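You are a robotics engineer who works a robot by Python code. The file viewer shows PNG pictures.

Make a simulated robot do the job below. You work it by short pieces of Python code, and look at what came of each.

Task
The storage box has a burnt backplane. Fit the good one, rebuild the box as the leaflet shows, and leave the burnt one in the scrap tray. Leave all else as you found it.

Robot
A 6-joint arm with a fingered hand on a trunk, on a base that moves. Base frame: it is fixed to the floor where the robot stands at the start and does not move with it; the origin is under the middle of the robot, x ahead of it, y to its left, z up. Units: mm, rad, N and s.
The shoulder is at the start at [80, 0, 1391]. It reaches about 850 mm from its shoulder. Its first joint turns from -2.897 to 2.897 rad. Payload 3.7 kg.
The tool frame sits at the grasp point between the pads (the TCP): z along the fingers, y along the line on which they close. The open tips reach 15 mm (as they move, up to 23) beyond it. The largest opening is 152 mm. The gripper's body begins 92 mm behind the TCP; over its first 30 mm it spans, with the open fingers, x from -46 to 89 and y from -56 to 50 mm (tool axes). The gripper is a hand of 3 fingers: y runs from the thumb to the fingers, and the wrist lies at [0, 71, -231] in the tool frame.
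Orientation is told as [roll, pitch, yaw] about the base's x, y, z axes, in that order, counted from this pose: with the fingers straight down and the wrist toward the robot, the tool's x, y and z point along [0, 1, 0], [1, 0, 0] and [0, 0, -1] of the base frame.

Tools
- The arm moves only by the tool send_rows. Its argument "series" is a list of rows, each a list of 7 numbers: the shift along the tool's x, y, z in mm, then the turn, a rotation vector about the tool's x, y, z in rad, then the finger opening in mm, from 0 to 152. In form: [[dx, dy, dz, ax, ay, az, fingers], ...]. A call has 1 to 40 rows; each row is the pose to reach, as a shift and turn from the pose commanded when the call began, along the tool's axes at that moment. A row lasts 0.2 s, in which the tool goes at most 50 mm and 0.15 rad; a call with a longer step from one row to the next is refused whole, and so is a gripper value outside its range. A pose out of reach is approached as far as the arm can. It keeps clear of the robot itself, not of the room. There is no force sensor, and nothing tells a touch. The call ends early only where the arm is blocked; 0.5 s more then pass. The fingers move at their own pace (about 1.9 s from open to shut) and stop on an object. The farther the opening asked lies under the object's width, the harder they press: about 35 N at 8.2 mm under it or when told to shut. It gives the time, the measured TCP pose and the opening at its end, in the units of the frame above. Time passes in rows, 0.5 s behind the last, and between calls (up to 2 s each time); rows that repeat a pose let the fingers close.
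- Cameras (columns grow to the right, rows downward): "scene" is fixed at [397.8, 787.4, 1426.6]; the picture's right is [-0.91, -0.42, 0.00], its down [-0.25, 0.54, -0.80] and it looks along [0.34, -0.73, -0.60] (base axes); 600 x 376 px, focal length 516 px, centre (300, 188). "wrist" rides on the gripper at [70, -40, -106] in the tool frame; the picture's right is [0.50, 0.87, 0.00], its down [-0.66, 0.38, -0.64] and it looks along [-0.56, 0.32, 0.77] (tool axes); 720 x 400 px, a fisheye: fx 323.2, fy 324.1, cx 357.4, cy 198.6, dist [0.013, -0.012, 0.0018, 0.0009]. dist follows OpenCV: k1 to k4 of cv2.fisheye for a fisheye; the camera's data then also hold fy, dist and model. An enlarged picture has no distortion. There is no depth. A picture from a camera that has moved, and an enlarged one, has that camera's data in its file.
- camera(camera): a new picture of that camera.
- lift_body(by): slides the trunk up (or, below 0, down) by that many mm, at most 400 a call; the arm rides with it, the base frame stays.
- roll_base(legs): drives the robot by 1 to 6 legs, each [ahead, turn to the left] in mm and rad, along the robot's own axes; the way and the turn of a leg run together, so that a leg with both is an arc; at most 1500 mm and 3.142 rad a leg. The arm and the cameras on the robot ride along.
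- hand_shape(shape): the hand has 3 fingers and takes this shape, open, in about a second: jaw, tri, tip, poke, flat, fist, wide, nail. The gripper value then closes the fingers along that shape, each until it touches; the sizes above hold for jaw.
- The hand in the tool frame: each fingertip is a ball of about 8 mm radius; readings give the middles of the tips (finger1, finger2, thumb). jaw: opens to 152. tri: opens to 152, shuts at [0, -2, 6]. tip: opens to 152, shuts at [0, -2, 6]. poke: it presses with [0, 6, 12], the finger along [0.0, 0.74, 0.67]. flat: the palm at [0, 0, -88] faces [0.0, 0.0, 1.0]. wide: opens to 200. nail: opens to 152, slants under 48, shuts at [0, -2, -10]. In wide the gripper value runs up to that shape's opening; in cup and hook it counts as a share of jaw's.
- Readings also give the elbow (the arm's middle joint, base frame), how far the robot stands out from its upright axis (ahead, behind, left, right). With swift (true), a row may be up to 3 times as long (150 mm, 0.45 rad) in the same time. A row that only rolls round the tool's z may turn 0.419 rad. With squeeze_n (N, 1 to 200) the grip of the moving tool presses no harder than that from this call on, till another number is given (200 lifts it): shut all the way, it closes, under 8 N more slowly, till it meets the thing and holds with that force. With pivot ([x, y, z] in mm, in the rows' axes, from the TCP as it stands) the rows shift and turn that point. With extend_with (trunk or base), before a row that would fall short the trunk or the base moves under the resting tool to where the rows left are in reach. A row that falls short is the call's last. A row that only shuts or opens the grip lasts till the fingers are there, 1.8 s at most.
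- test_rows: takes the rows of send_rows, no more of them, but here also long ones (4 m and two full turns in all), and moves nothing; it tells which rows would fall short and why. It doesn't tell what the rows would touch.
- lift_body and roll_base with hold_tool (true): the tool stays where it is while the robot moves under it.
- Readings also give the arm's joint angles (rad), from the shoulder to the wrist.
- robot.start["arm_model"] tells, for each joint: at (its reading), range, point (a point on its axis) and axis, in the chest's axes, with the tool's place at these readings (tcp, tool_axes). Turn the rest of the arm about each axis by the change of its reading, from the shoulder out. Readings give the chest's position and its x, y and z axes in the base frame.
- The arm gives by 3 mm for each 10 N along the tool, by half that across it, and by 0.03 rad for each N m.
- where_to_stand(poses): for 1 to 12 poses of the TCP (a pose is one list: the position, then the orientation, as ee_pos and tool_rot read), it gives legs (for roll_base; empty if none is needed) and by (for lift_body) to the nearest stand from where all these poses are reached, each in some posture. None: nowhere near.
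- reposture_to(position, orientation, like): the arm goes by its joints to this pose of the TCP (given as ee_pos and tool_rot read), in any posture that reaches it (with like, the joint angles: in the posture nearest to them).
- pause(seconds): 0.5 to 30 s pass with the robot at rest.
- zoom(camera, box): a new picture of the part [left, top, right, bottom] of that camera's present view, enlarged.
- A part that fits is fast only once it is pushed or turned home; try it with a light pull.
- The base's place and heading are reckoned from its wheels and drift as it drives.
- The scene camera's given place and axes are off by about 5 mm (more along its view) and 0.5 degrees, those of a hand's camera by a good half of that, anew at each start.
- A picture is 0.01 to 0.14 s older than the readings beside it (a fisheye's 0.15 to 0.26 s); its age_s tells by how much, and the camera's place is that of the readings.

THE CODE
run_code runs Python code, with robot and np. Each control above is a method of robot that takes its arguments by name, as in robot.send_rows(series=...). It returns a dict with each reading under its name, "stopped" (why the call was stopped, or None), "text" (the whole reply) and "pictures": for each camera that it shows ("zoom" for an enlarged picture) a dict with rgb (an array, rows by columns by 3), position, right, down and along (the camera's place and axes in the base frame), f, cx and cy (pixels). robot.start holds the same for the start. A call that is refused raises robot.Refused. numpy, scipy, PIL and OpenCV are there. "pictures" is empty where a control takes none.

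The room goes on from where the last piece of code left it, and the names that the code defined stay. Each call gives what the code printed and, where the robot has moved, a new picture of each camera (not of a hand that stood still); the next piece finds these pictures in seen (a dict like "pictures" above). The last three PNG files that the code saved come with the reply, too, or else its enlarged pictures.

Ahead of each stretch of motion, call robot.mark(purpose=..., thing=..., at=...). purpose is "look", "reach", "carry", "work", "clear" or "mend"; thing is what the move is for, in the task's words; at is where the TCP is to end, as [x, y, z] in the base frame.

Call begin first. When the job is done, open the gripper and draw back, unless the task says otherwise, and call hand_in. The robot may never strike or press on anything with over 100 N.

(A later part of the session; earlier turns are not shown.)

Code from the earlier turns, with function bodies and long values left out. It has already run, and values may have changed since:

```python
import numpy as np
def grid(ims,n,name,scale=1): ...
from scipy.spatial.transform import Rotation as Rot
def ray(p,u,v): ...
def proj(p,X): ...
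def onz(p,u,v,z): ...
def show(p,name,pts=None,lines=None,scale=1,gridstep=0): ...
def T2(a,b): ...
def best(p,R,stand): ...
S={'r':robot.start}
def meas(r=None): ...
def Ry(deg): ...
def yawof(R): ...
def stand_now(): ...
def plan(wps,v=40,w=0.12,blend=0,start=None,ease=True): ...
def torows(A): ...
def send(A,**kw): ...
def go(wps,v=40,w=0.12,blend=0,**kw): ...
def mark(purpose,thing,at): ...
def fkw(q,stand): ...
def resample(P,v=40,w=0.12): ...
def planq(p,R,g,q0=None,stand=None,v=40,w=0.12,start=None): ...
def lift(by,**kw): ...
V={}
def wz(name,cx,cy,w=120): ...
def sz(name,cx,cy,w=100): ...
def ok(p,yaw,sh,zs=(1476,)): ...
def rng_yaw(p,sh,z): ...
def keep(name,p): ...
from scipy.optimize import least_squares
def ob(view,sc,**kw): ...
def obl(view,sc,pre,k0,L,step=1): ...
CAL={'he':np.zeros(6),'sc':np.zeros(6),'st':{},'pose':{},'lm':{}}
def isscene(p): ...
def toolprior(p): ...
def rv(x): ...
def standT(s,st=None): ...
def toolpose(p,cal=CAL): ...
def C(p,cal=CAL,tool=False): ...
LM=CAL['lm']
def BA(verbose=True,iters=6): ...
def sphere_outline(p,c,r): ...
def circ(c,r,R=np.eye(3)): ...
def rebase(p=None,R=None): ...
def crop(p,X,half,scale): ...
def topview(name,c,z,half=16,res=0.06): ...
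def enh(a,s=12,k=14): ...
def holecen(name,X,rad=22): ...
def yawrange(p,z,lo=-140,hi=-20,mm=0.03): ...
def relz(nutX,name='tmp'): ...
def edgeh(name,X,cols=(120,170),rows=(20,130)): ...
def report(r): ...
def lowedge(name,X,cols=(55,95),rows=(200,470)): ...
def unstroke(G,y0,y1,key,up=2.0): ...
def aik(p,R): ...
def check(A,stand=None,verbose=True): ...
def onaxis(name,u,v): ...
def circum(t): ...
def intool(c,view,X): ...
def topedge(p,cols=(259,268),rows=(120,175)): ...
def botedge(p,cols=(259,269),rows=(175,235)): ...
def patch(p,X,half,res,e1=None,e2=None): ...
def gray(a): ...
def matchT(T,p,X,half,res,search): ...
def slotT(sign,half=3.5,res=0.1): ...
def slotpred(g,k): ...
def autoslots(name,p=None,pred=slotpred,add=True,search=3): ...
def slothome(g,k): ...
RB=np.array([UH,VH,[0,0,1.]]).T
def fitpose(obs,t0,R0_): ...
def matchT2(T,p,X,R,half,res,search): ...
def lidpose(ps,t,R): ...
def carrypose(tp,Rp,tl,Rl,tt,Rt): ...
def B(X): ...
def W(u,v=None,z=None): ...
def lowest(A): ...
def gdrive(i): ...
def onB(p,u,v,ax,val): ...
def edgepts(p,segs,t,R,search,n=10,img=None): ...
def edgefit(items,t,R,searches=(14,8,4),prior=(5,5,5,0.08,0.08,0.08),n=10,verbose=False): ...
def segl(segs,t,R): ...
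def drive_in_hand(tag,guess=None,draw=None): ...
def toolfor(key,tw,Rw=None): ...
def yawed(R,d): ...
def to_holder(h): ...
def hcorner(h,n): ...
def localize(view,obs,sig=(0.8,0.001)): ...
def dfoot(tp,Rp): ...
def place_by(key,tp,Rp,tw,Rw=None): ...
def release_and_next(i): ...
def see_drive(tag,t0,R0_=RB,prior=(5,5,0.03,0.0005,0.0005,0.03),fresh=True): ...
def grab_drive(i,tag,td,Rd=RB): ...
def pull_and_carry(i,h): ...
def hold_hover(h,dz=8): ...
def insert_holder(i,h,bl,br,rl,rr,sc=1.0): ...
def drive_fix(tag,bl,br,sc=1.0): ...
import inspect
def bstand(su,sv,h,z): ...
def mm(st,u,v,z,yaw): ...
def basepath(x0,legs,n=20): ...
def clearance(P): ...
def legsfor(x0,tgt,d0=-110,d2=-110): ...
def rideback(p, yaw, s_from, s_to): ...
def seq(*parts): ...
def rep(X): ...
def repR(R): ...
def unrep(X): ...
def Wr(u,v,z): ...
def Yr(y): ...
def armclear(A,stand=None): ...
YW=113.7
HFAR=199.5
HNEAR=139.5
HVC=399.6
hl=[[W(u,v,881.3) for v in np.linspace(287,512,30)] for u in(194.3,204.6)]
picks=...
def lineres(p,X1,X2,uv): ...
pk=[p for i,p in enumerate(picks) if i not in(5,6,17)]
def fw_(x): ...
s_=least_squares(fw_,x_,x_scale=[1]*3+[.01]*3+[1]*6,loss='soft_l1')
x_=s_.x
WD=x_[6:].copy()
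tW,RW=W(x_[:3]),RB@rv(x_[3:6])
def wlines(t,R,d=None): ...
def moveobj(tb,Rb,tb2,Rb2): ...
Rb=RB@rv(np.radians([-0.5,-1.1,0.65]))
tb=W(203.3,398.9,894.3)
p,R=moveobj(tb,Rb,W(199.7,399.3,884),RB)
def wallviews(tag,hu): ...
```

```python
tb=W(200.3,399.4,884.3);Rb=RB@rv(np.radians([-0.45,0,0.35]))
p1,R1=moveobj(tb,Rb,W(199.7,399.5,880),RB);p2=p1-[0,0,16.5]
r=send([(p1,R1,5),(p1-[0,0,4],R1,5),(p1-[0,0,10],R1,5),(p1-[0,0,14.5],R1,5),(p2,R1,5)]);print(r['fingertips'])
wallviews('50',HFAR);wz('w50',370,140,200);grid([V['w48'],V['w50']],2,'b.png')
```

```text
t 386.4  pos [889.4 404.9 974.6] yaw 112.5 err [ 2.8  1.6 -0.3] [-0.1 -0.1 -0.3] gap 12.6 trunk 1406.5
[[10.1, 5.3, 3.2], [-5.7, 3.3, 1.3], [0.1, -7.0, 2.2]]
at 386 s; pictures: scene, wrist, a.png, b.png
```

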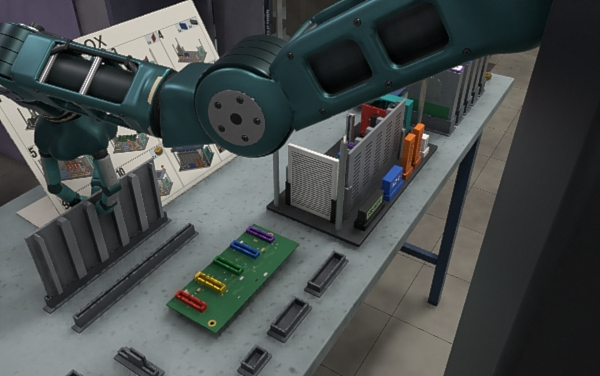

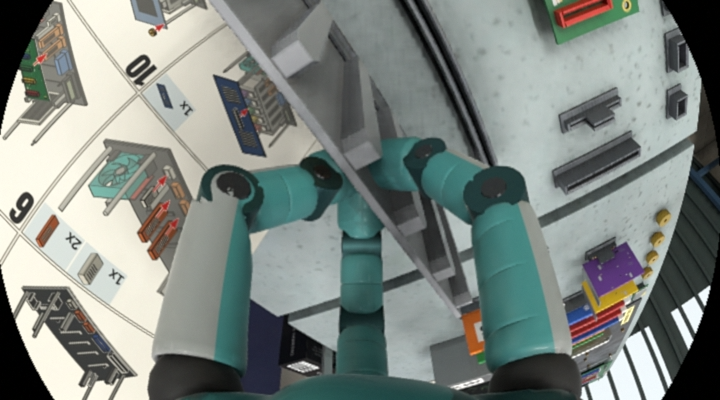

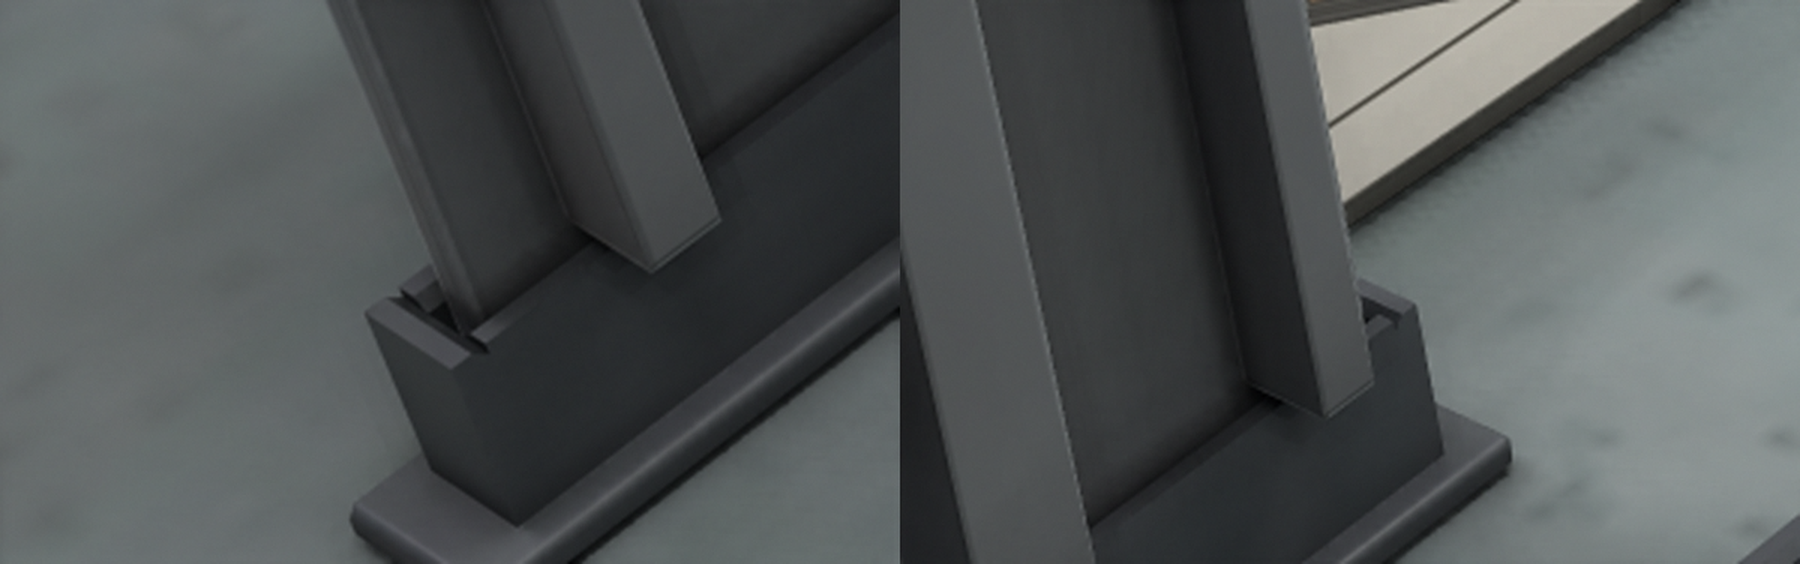

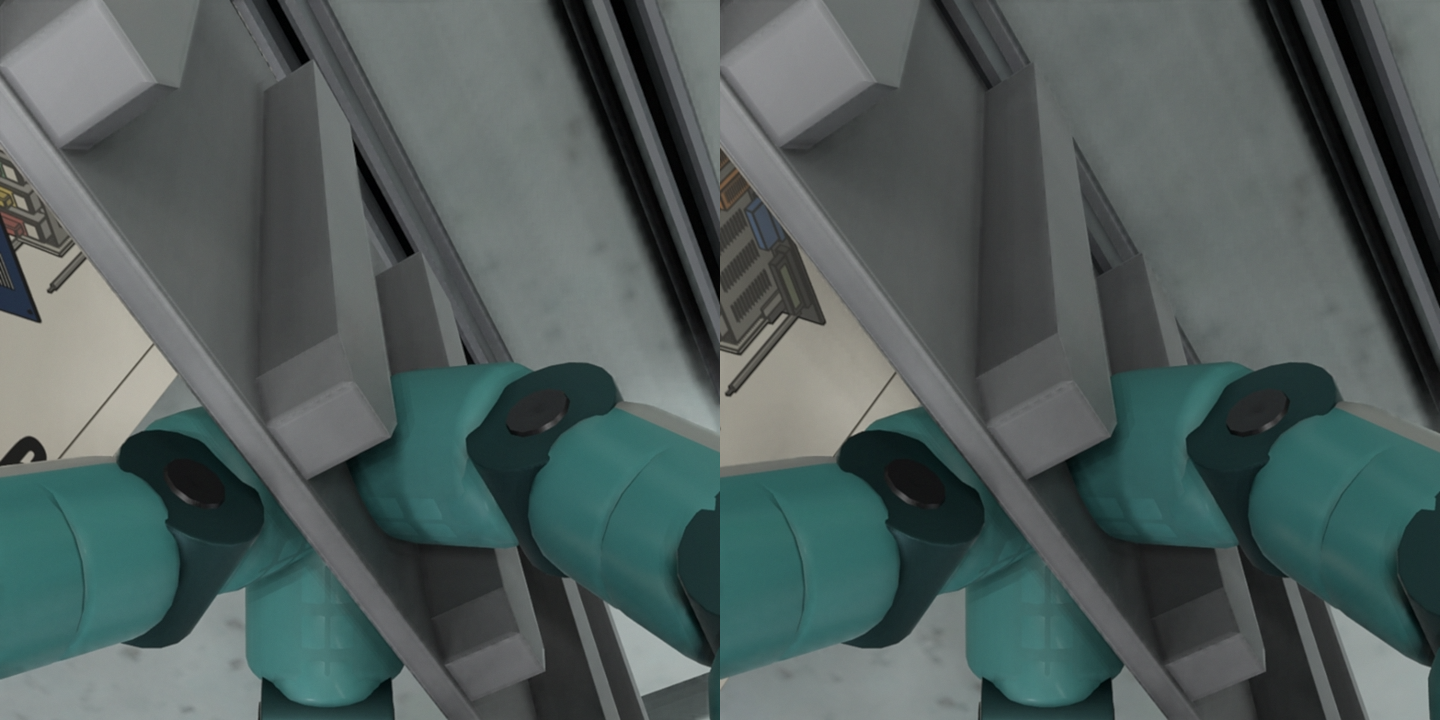

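```python
BWpose=(S['cmd'][0].copy(),S['cmd'][1].copy(),toolpose(V['w50']))
p0=S['cmd'][0].copy()
mark('clear','back wall',p0+[0,0,40])
send([(p0,S['cmd'][1],28)])
send(plan([(p0+[0,0,40],)],v=22,ease=False))
PF=Wr(-46,39.3,982)
A=plan([(Wr(170,330,1060),Yr(YW)),(Wr(80,130,1085),),(Wr(-20,55,1060),),(Wr(-46,39.3,1030),),(Wr(-46,39.3,1014),None,30)],v=42,blend=0.5)
assert check(A);print(armclear(A),[B(a[0]).round().tolist() for a in A])
```

```text
t 387.5  pos [889.4 405.  975. ] yaw 112.5 err [2.8 1.7 0.1] [-0.1 -0.1 -0.3] gap 29.2 trunk 1406.5
t 388.5  pos [ 888.8  404.5 1014.1] yaw 112.6 err [ 2.2  1.2 -0.8] [-0.1 -0.1 -0.1] gap 28.5 trunk 1406.5
rows 14 min margin 0.12 at 12 max joint step 0.17
(151, 9, (-60.5, 161.6, 1050), [-180.0, 235.0, 1123.0]) [[197.0, 382.0, 1024.0], [184.0, 356.0, 1042.0], [169.0, 324.0, 1059.0], [153.0, 288.0, 1065.0], [137.0, 251.0, 1070.0], [120.0, 215.0, 1074.0], [104.0, 178.0, 1079.0], [87.0, 142.0, 1083.0], [62.0, 114.0, 1080.0], [30.0, 90.0, 1072.0], [-1.0, 66.0, 1064.0], [-29.0, 47.0, 1047.0], [-43.0, 39.0, 1026.0], [-44.0, 38.0, 1014.0]]
at 388 s; pictures: scene, wrist
```

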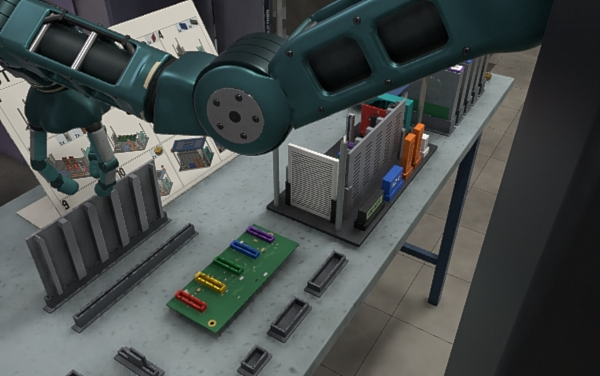

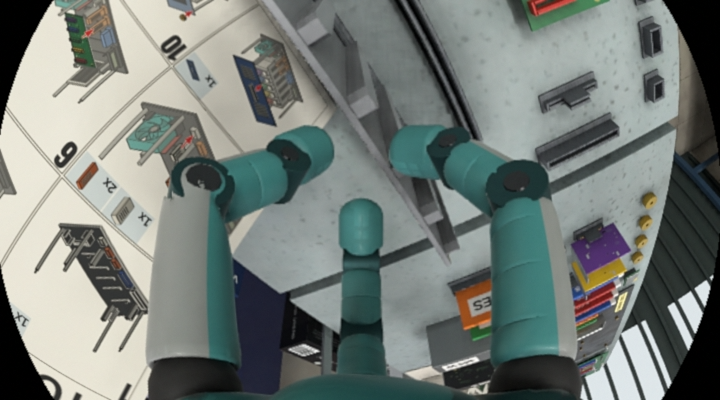

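```python
sz('s51T',35,238,50);wz('w51',360,110,200)
mark('reach','front wall',PF);r=send(A)
wz('w52',370,140,200);sz('s52',365,135,100)
t,R=toolpose(V['w52']);print(B(t),[B(t+R@np.array(f)).round(1) for f in r['fingertips']])
L=[[W(u,v,996.1) for v in np.linspace(-89,127,30)] for u in(-51.1,-54.1)]
grid([show(C('w52'),None,[W(-45.5,39.3,995.7),W(-45.5,-0.7,995.7)],L),show(C('w51'),None,None,[[W(u,v,989) for v in np.linspace(291,507,30)] for u in(198,201)])],2,'a.png',1.3)
keep('w52full',robot.camera(camera='wrist')['pictures']['wrist']);wz('w52b',230,40,220);wz('w52g',500,260,180);grid([V['w52b'],V['w52g']],2,'b.png',1.3)
```

```text
t 391.6  pos [ 602.6   74.9 1013.3] yaw 113.6 err [ 1.   0.4 -0.7] [ 0.1  0.1 -0.1] gap 29.6 trunk 1406.5
[ -45.11   39.93 1013.27] [array([ -67.9,   40.4, 1007.6]), array([ -33.9,   59.7, 1007.7]), array([ -33.6,   19.2, 1007.2])]
at 392 s; pictures: scene, wrist, a.png, b.png
```

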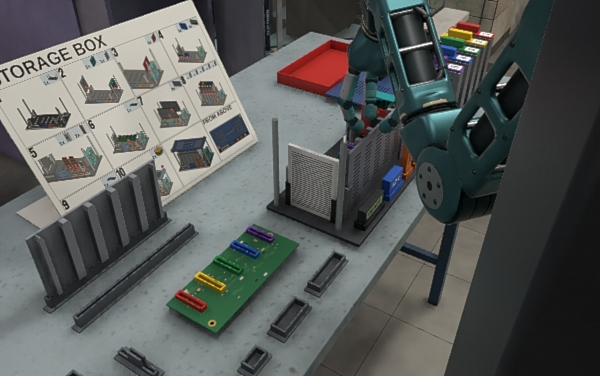

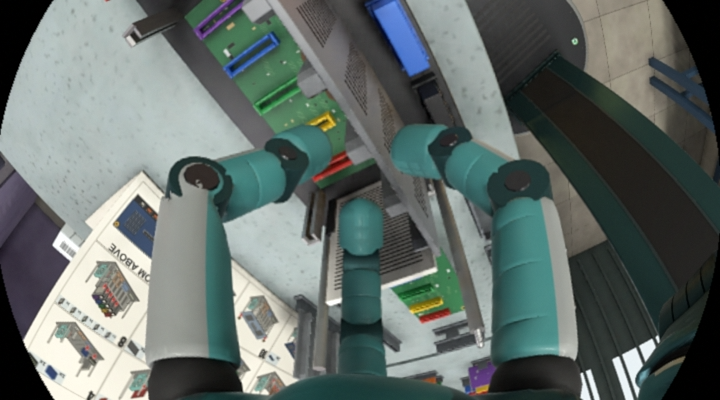

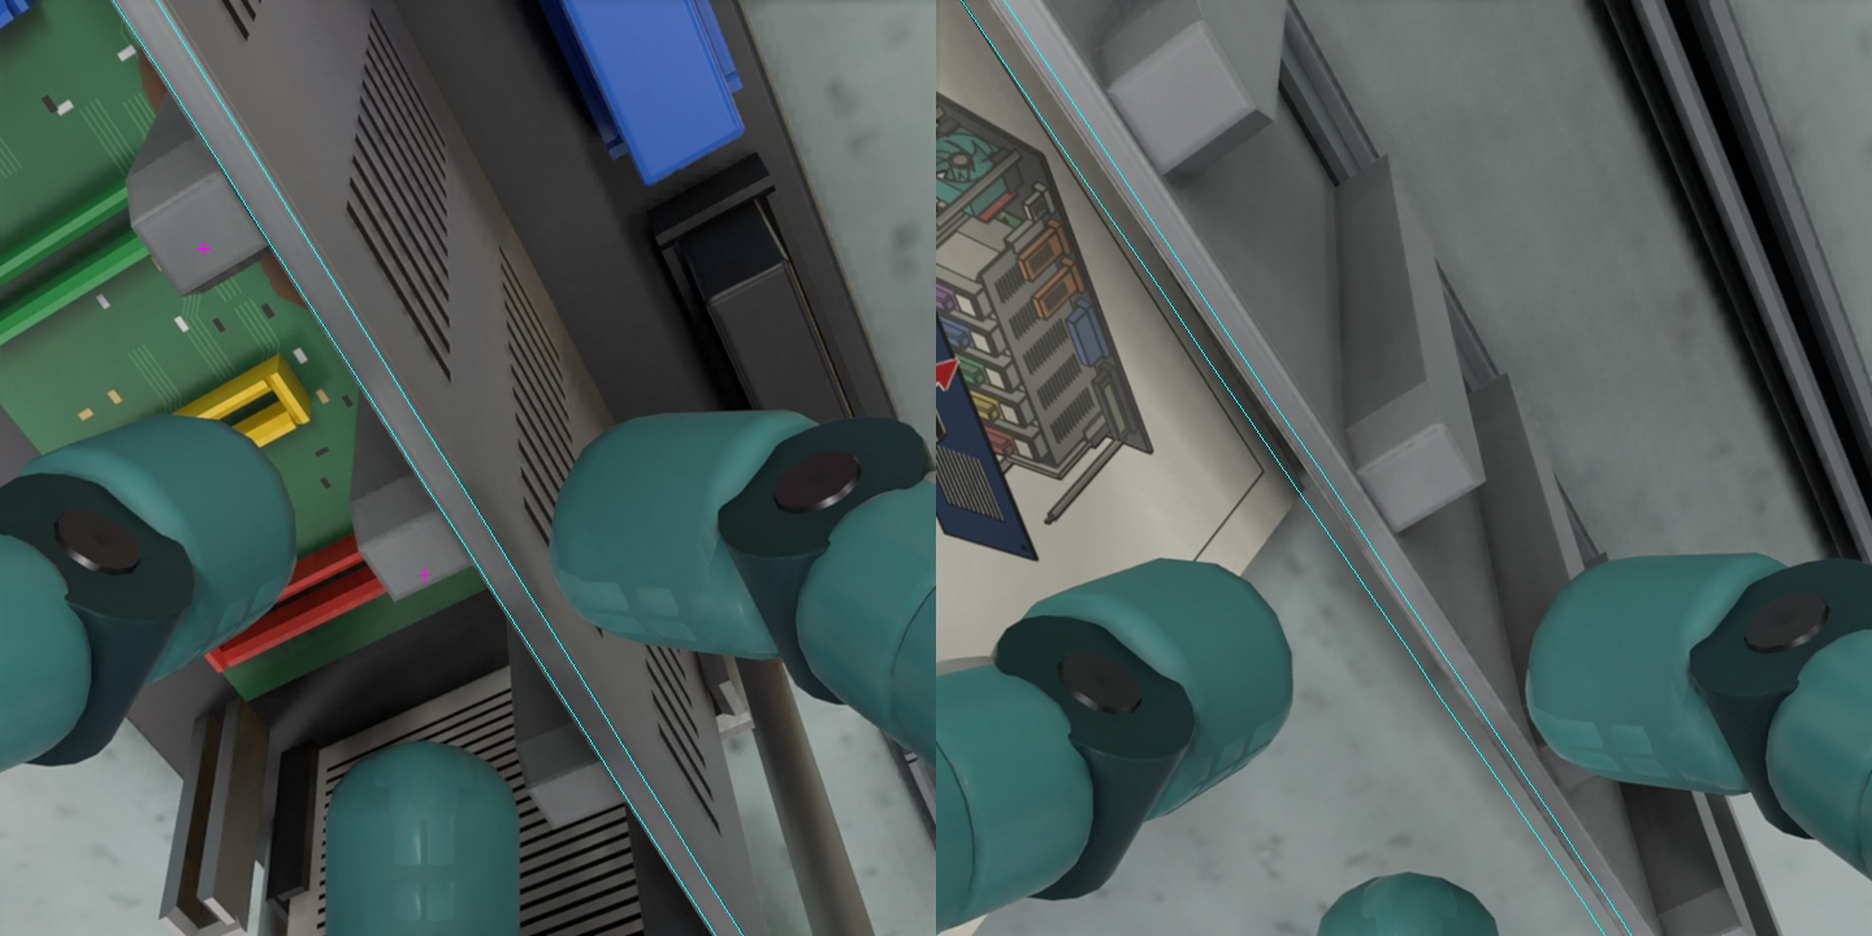

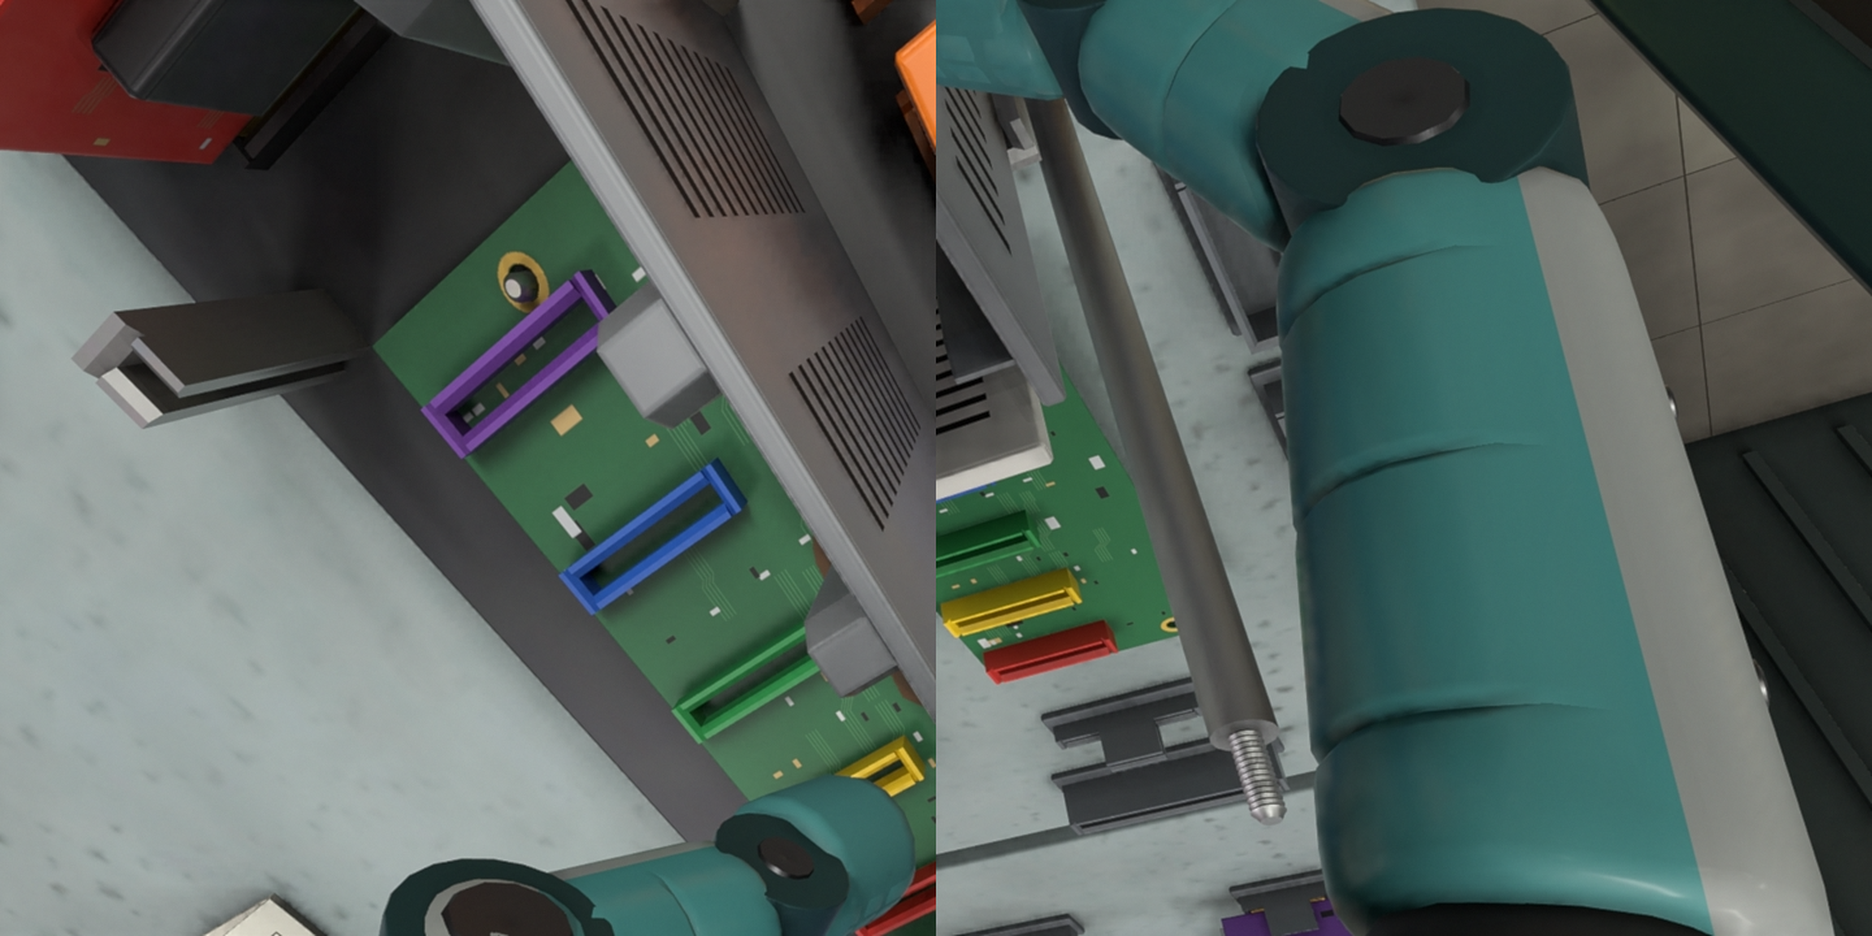

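```python
ob('w52b',1.3,pinR=(513,287),x1=(566,521),x2=(579,495),x3=(671,639),x4=(715,611),x5=(778,775),x6=(796,763),x7=(841,716),x8=(652,441),xct=(566,420))
ob('w52g',1.3,studL=(334,815),fwL=(115,400),cw=(161,462),cb=(166,492),cw2=(116,523),cw3=(198,551))
ob('w44r',1.25,x3=(524,235),x4=(620,173),x5=(665,524),x6=(706,498),x7=(810,393),x9=(729,94),x10=(856,394))
ob('w43r',1.25,x3=(430,148),x4=(525,85),x5=(574,445),x6=(615,419),x7=(717,310),x10=(763,311))
ob('w52',1.3,x5=(86,414),x6=(115,397),x7=(181,324),x10=(219,325),x9=(65,108))
ob('w45',1.4,x5=(674,255),x6=(714,232),x7=(818,137),x10=(861,138),rb0=(457,385),rb40=(651,707))
BA()
for k in 'x3 x4 x5 x6 x7 x9 x10 pinL rb0 rb40'.split(): print(k,B(LM[k]).round(1),CAL['sd']['lm'][k].round(1))
print([B(onz(C('w52'),u/1.3,v/1.3,995.6)).round(1) for u,v in((204,233),(418,553),(143,221),(183,294),(367,541),(396,599))])
print(B(toolpose(V['w52'])[0]))
wz('w52R',160,25,90);wz('w52L',315,215,70);wz('w52P',215,10,60);grid([V['w52R'],V['w52L'],V['w52P']],3,'a.png',0.9)
```

```text
it 4 chi img 207.9 826 prior 177.9 he [ 0.35 -2.96 -0.27] [ 0.03 -0.11 -0.15] sd [0.27 0.28 1.81] [0.03 0.03 0.04]
sc [-18.7    7.95  -3.42] [-0.39  0.27  1.14]
stands {0: ([-3.4, 12.1], 1.46), 2: ([-1.6, 1.8], 0.0)}
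w14 [('lidBR', 2.6)]
w43r [('rb0', 3.0)]
w52g [('studL', 4.6)]
x3 [ 30.5   0.5 875.7] [0.3 0.4 2.1]
x4 [ 15.3   0.6 876. ] [0.3 0.4 2.1]
x5 [ 30.2  46.  876.3] [0.3 0.4 2. ]
x6 [ 23.2  45.8 876.3] [0.3 0.4 2. ]
x7 [  3.6  40.3 876.4] [0.3 0.4 2. ]
x9 [ -1.7   0.  876.1] [0.3 0.4 2. ]
x10 [ -2.2  43.9 876.1] [0.3 0.4 2. ]
pinL [-30.  109.6 885.7] [0.3 0.9 2.5]
rb0 [ 45.7  -0.7 995. ] [0.3 0.4 1.9]
rb40 [ 45.6  39.3 995.4] [0.3 0.4 1.9]
[array([-46.3,  -0.9, 995.6]), array([-46.3,  38.6, 995.6]), array([-42.2,  -4.5, 995.6]), array([-41.3,   2.8, 995.6]), array([-42.3,  34.6, 995.6]), array([-41.3,  42.6, 995.6])]
[ -45.92   40.42 1016.5 ]
at 392 s; pictures: a.png
```

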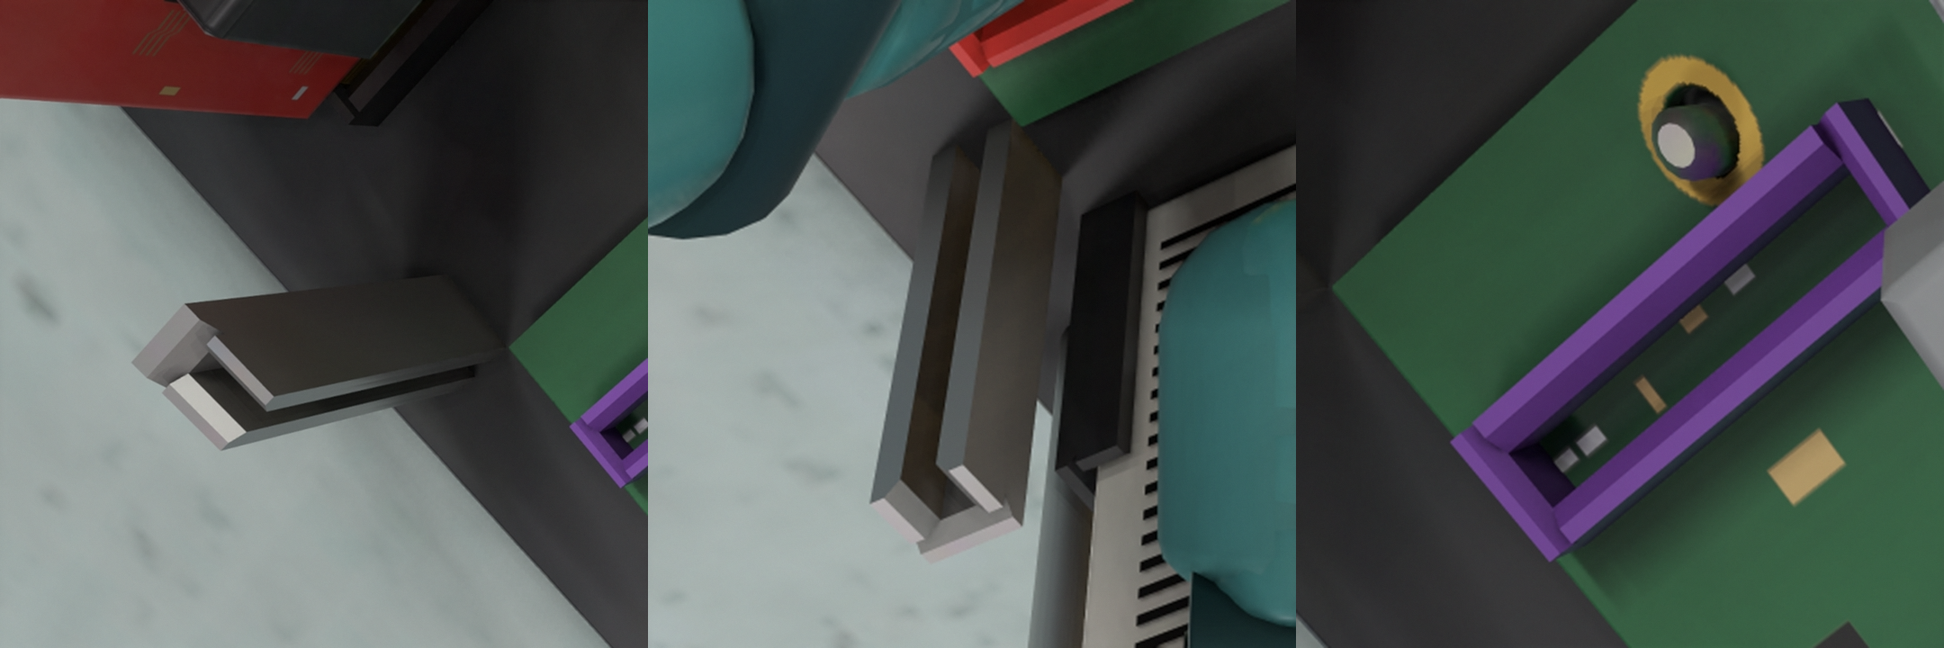

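```python
src=inspect.getsource(BA).replace("np.r_[[0.45]*3,[0.0009]*3])","(np.r_[[0.45]*3,[0.0009]*3]*(1 if t<360 else 2.5)))")
exec(src);BA();t,R=toolpose(V['w52']);print(B(t))
rb=B(onz(C('w52'),418/1.3,553/1.3,995.4));print(rb)
d=np.array([-46.4,rb[1]+0.2,982])-B(t)
PF=S['cmd'][0]+RB@d;print(d)
A=seq(('m',[(S['cmd'][0]+RB@[d[0],d[1],-10],),(PF,)],dict(v=18)),('g',8));assert check(A)
r=send(A,squeeze_n=22);print(r['fingertips'])
wz('w53',370,140,200);sz('s53',365,145,110)
t,R=toolpose(V['w53']);print(B(t),[B(t+R@np.array(f)).round(1) for f in r['fingertips']])
show(C('w53'),'a.png',None,L,1.4);show(C('s53'),'b.png',None,L,2)
```

```text
it 3 chi img 176.9 826 prior 121.5 he [ 0.11 -2.78 -0.35] [ 0.05 -0.08 -0.15] sd [0.27 0.29 1.81] [0.03 0.03 0.04]
sc [-18.18   7.14  -3.28] [-0.37  0.28  1.12]
stands {0: ([-3.3, 12.0], 1.45), 2: ([-1.9, 1.7], -0.02)}
w14 [('lidBR', 2.6)]
w43r [('rb0', 2.6)]
[ -46.12   40.   1017.57]
[-45.97  39.12 995.4 ]
[ -0.28  -0.68 -35.57]
rows 4 min margin 0.14 at 0 max joint step 0.07
t 393.9  pos [603.6  75.9 977.5] yaw 113.6 err [ 2.4  2.1 -0.9] [-0.   0.1 -0.1] gap 19.6 trunk 1404.8
[[12.2, 7.1, 4.0], [-9.7, 5.7, 2.9], [0.2, -13.8, 4.0]]
[-44.58  40.9  977.44] [array([-58.7,  41. , 973.5]), array([-39. ,  50.7, 974.5]), array([-37.9,  28.8, 973.4])]
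at 394 s; pictures: scene, wrist, a.png, b.png
```

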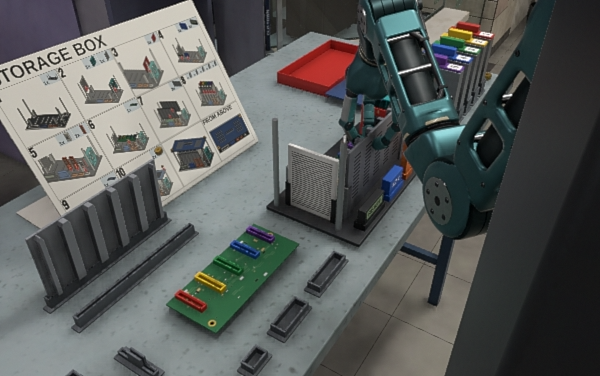

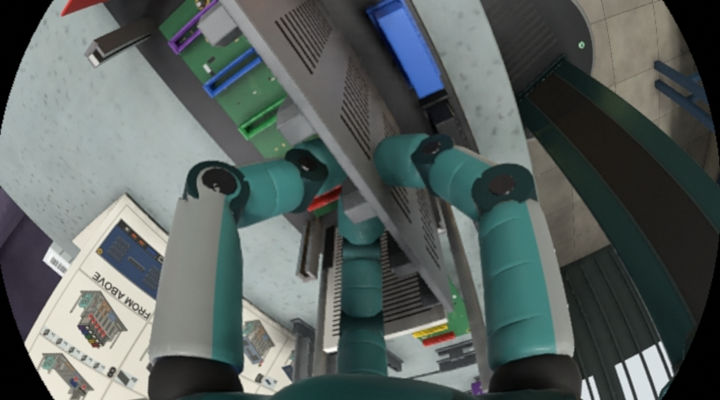

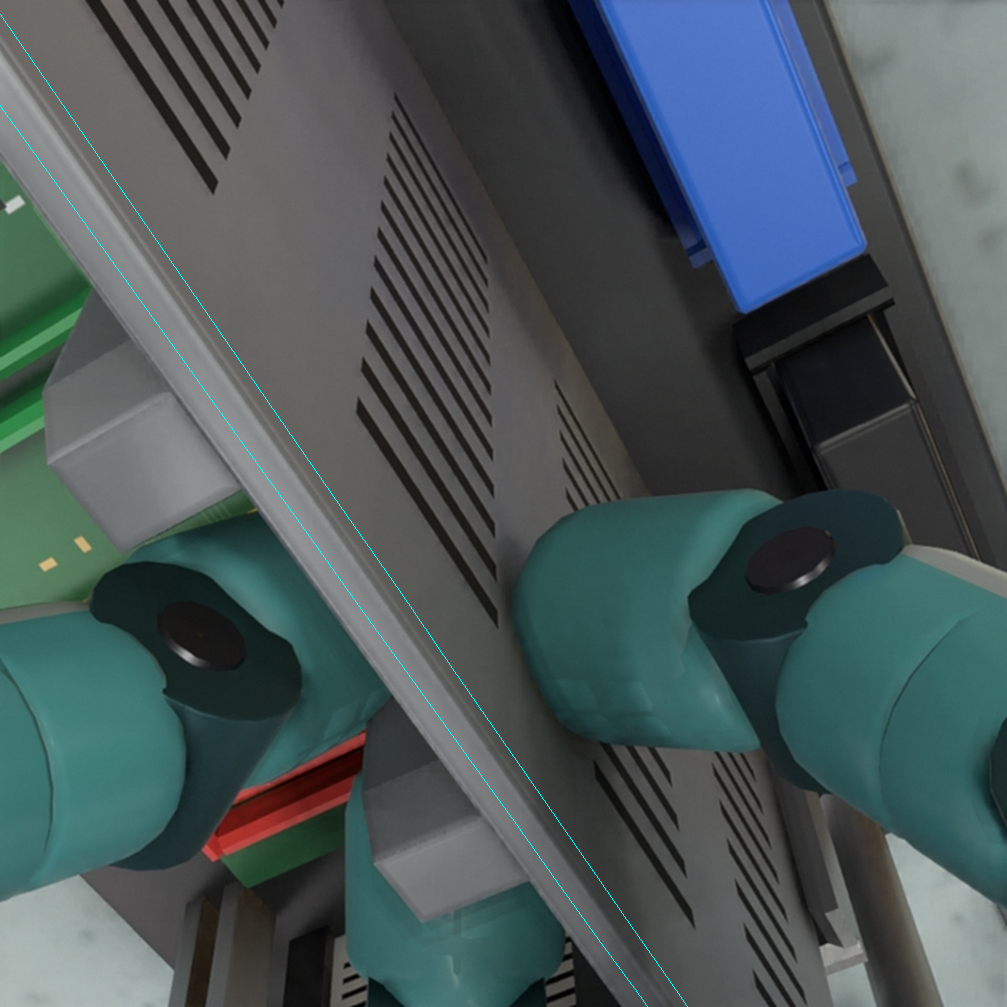

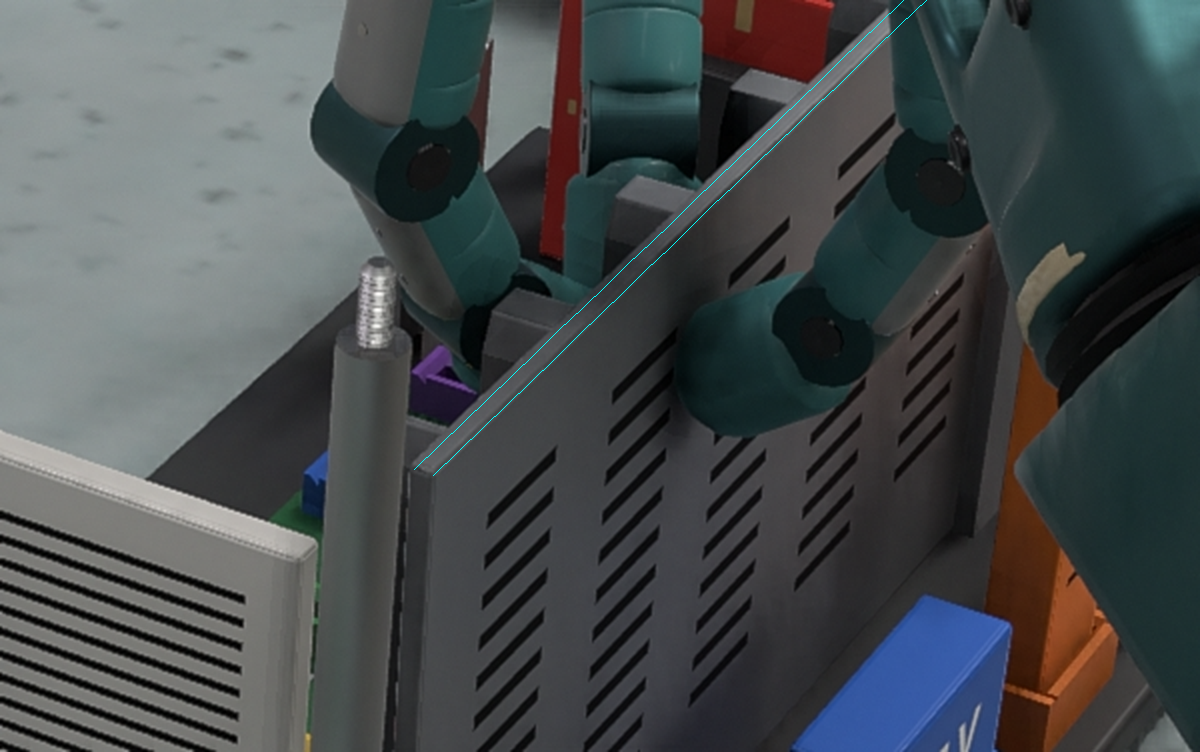

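```python
FWgrip=(S['cmd'][0].copy(),S['cmd'][1].copy(),meas())
mark('carry','front wall',Wr(HNEAR+6.6,HVC+20,970))
p0=S['cmd'][0]+[0.7,1.0,0];Rc=S['cmd'][1]
r=send([(p0+[0,0,d],Rc,8) for d in(3,9,18,32,48,62,74,81)]);print(r['fingertips'])
wz('w54',370,140,200);sz('s54',345,165,140)
grid([V['w53'],V['w54']],2,'a.png');show(V['s54'],'b.png',scale=2)
```

```text
t 395.9  pos [ 603.8   74.5 1058.3] yaw 113.6 err [ 1.9 -0.3 -1.1] [ 0.  -0.1 -0.1] gap 19.8 trunk 1404.8
[[12.1, 7.6, 4.7], [-9.7, 5.7, 2.9], [0.2, -13.8, 4.0]]
at 396 s; pictures: scene, wrist, a.png, b.png
```

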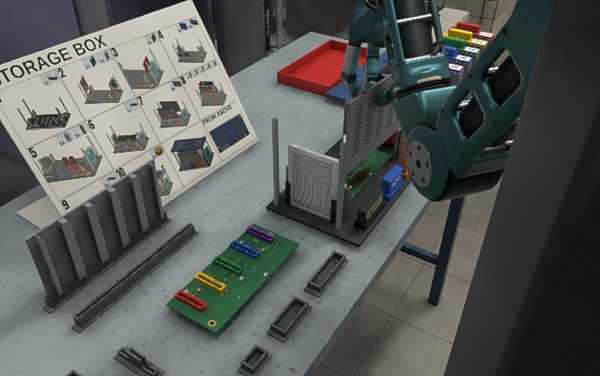

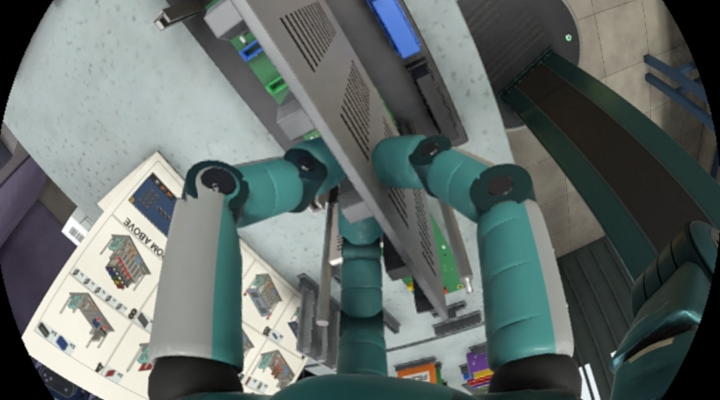

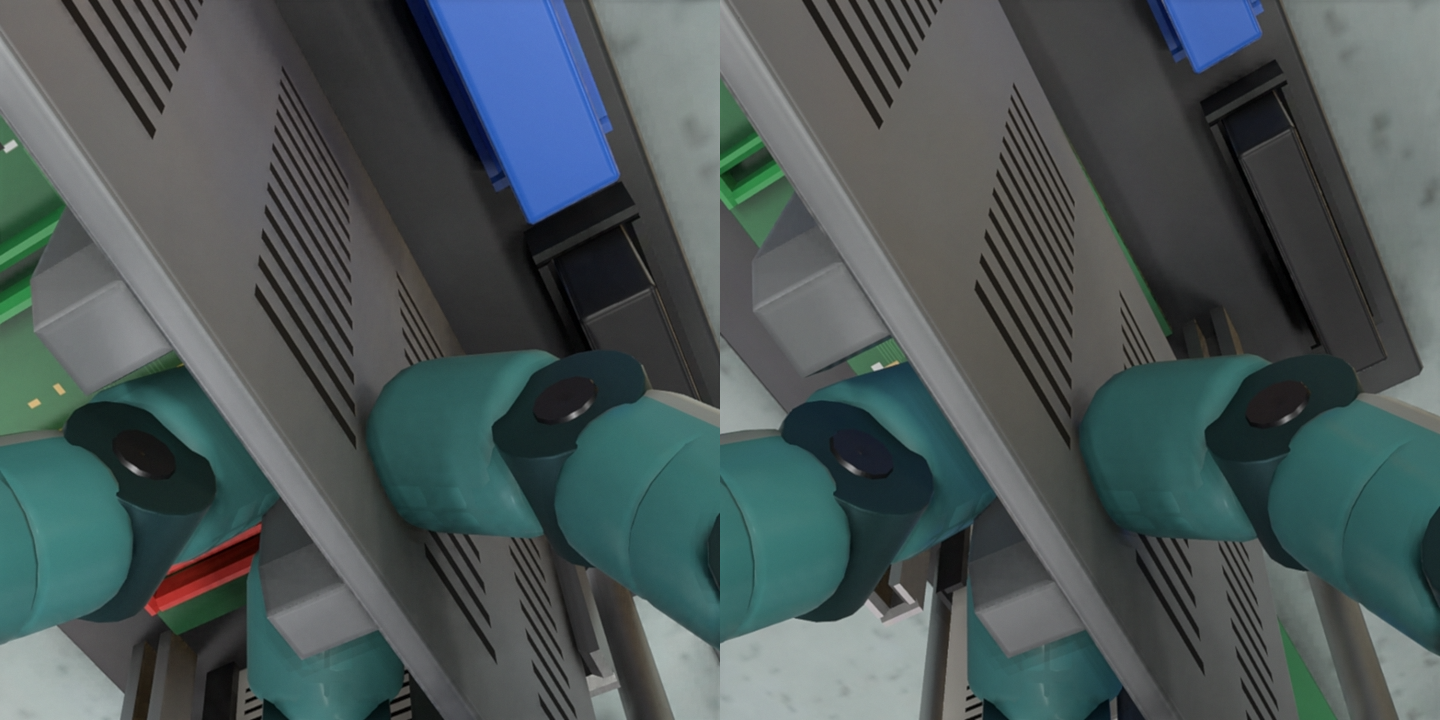

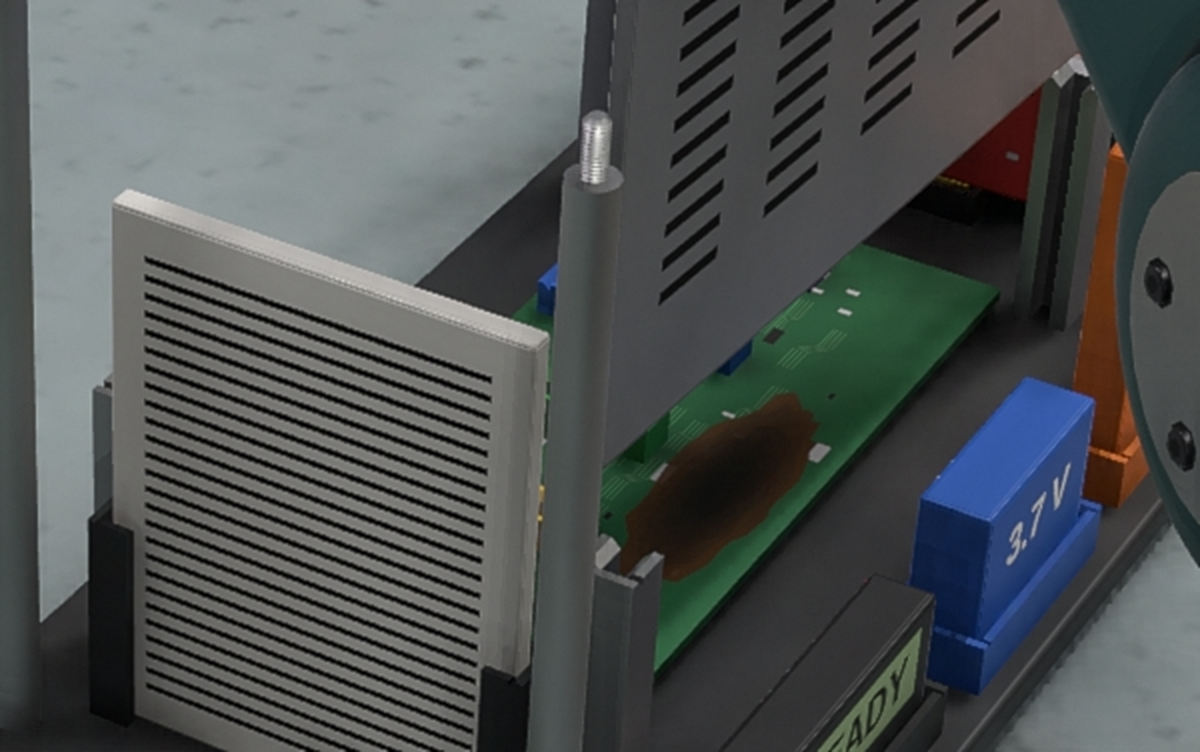

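```python
for uu in(-54,-56.5): print([onB(C('s54'),u/2,v/2,0,uu).round(1) for u,v in((605,462),(1035,92))])
sz('s54R',398,132,50);sz('s54T',350,105,60);wz('w54a',300,30,130);wz('w54b',440,280,130)
grid([V['s54R'],V['s54T']],2,'a.png',1.5);grid([V['w54a'],V['w54b']],2,'b.png',1.2)
```

```text
[array([-54. , 135.8, 962.3]), array([-54. , -59.3, 944. ])]
[array([-56.5, 141. , 966.3]), array([-56.5, -52.5, 948.1])]
at 396 s; pictures: a.png, b.png
```

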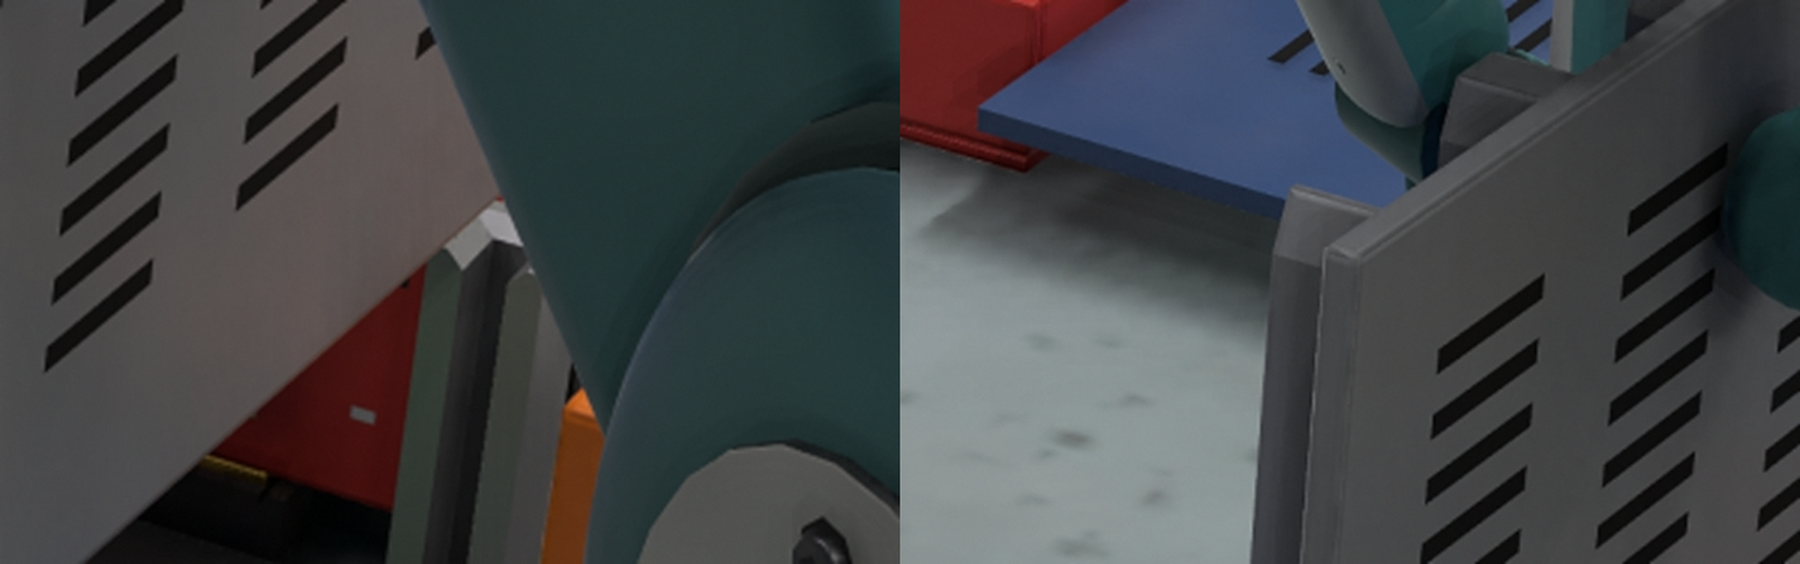

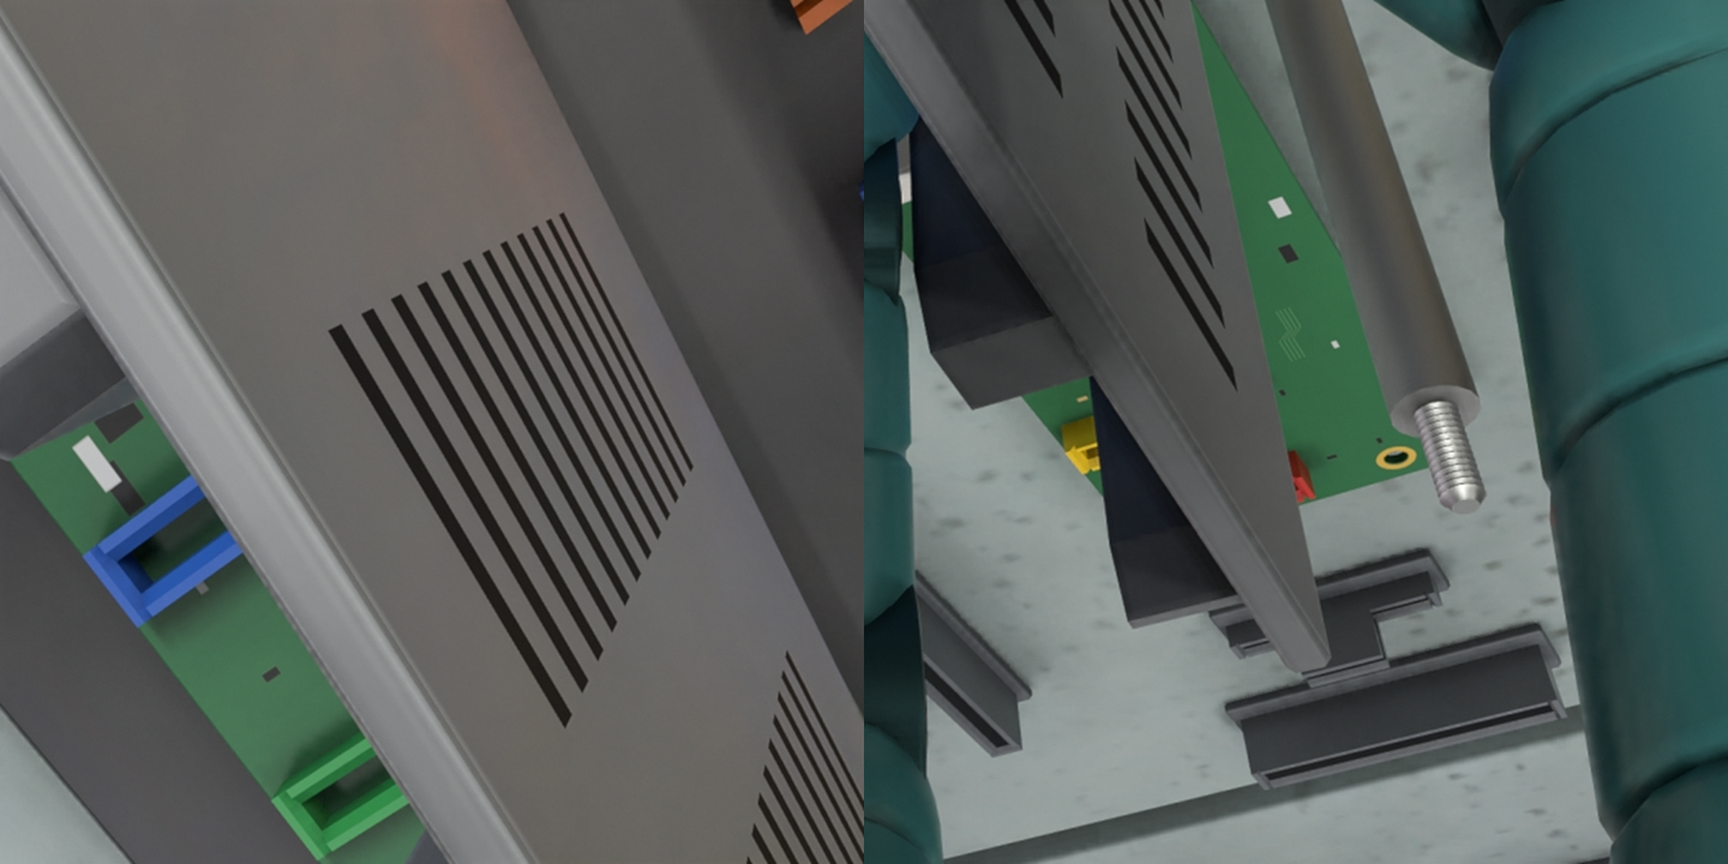

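```python
LH,HW=108.3,124.0
def fitobj(pts,lines,t0,Rg,sig=(6,0.1),verbose=True):
    """pts: (view,scale,uv,model); lines: (view,scale,uv,m1,m2); residuals in mm at the thing"""
    P={v:C(v) for v in {a[0] for a in pts+lines}}
    def f(x):
        t=t0+x[:3];R=rv(x[3:])@Rg;r=[]
        for v,s,uv,m in pts:
            X=t+R@np.array(m,float);k=((X-P[v]['position'])@P[v]['along'])/P[v]['f'];r+=list((proj(P[v],X)-np.array(uv)/s)*k/0.3)
        for v,s,uv,a,b in lines:
            o,d=ray(P[v],uv[0]/s,uv[1]/s);Xa=t+R@np.array(a,float);e=R@(np.array(b,float)-a);n=np.cross(d,e);r.append((Xa-o)@n/np.linalg.norm(n)/0.3)
        return np.r_[r,x[:3]/sig[0],x[3:]/sig[1]]
    s=least_squares(f,np.zeros(6),x_scale=[1,1,1,.01,.01,.01]);x=s.x;t,R=t0+x[:3],rv(x[3:])@Rg
    if verbose: print('fit',B(t).round(1),np.degrees(Rot.from_matrix(RB.T@R).as_rotvec()).round(2),'res mm',(s.fun[:-6]*0.3).round(1))
    return t,R
BE=((-1.5,-LH,-HW),(-1.5,LH,-HW));LE=((-1.5,LH,0),(-1.5,LH,-HW));TE=((-1.5,-LH,0),(-1.5,LH,0))
pts=[('s54T',1.5,(461,259),(-1.5,LH,0)),('s54T',1.5,(424,250),(1.5,LH,0)),('w54b',1.2,(465,665),(-1.5,LH,0)),('w54',1,(59+50,326),(6.6,-20,-.5)),('w54',1,(1030-720,618),(6.6,20,-.5))]
lines=[('s54',2,(605,462),*BE),('s54',2,(1035,92),*BE),('s54R',1.5,(78,563),*BE),('s54R',1.5,(497,203),*BE),('w54a',1.2,(507,0),*BE),('w54a',1.2,(863,699),*BE),('w54b',1.2,(330,0),*LE)]
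tF,RF=fitobj(pts[:3],lines,W(-52.6,19.3,1076),RB)
print([B(tF+RF@[0,s*LH,-HW]).round(1) for s in(1,-1)])
show(C('w54'),'a.png',[tF+RF@[6.6,s*20,0] for s in(1,-1)],segl([BE,LE,TE],tF,RF),1.3)
```

```text
fit [ -51.4   19.5 1076.7] [ 2.35  1.01 -1.9 ] res mm [-0.6 -0.3  0.3 -0.2  0.5 -0.1 -0.6  0.1 -0.3  0.  -0.4  0.7 -0.4]
[array([-49.8, 132.8, 957.3]), array([-57.1, -83.5, 948.5])]
at 396 s; pictures: a.png
```

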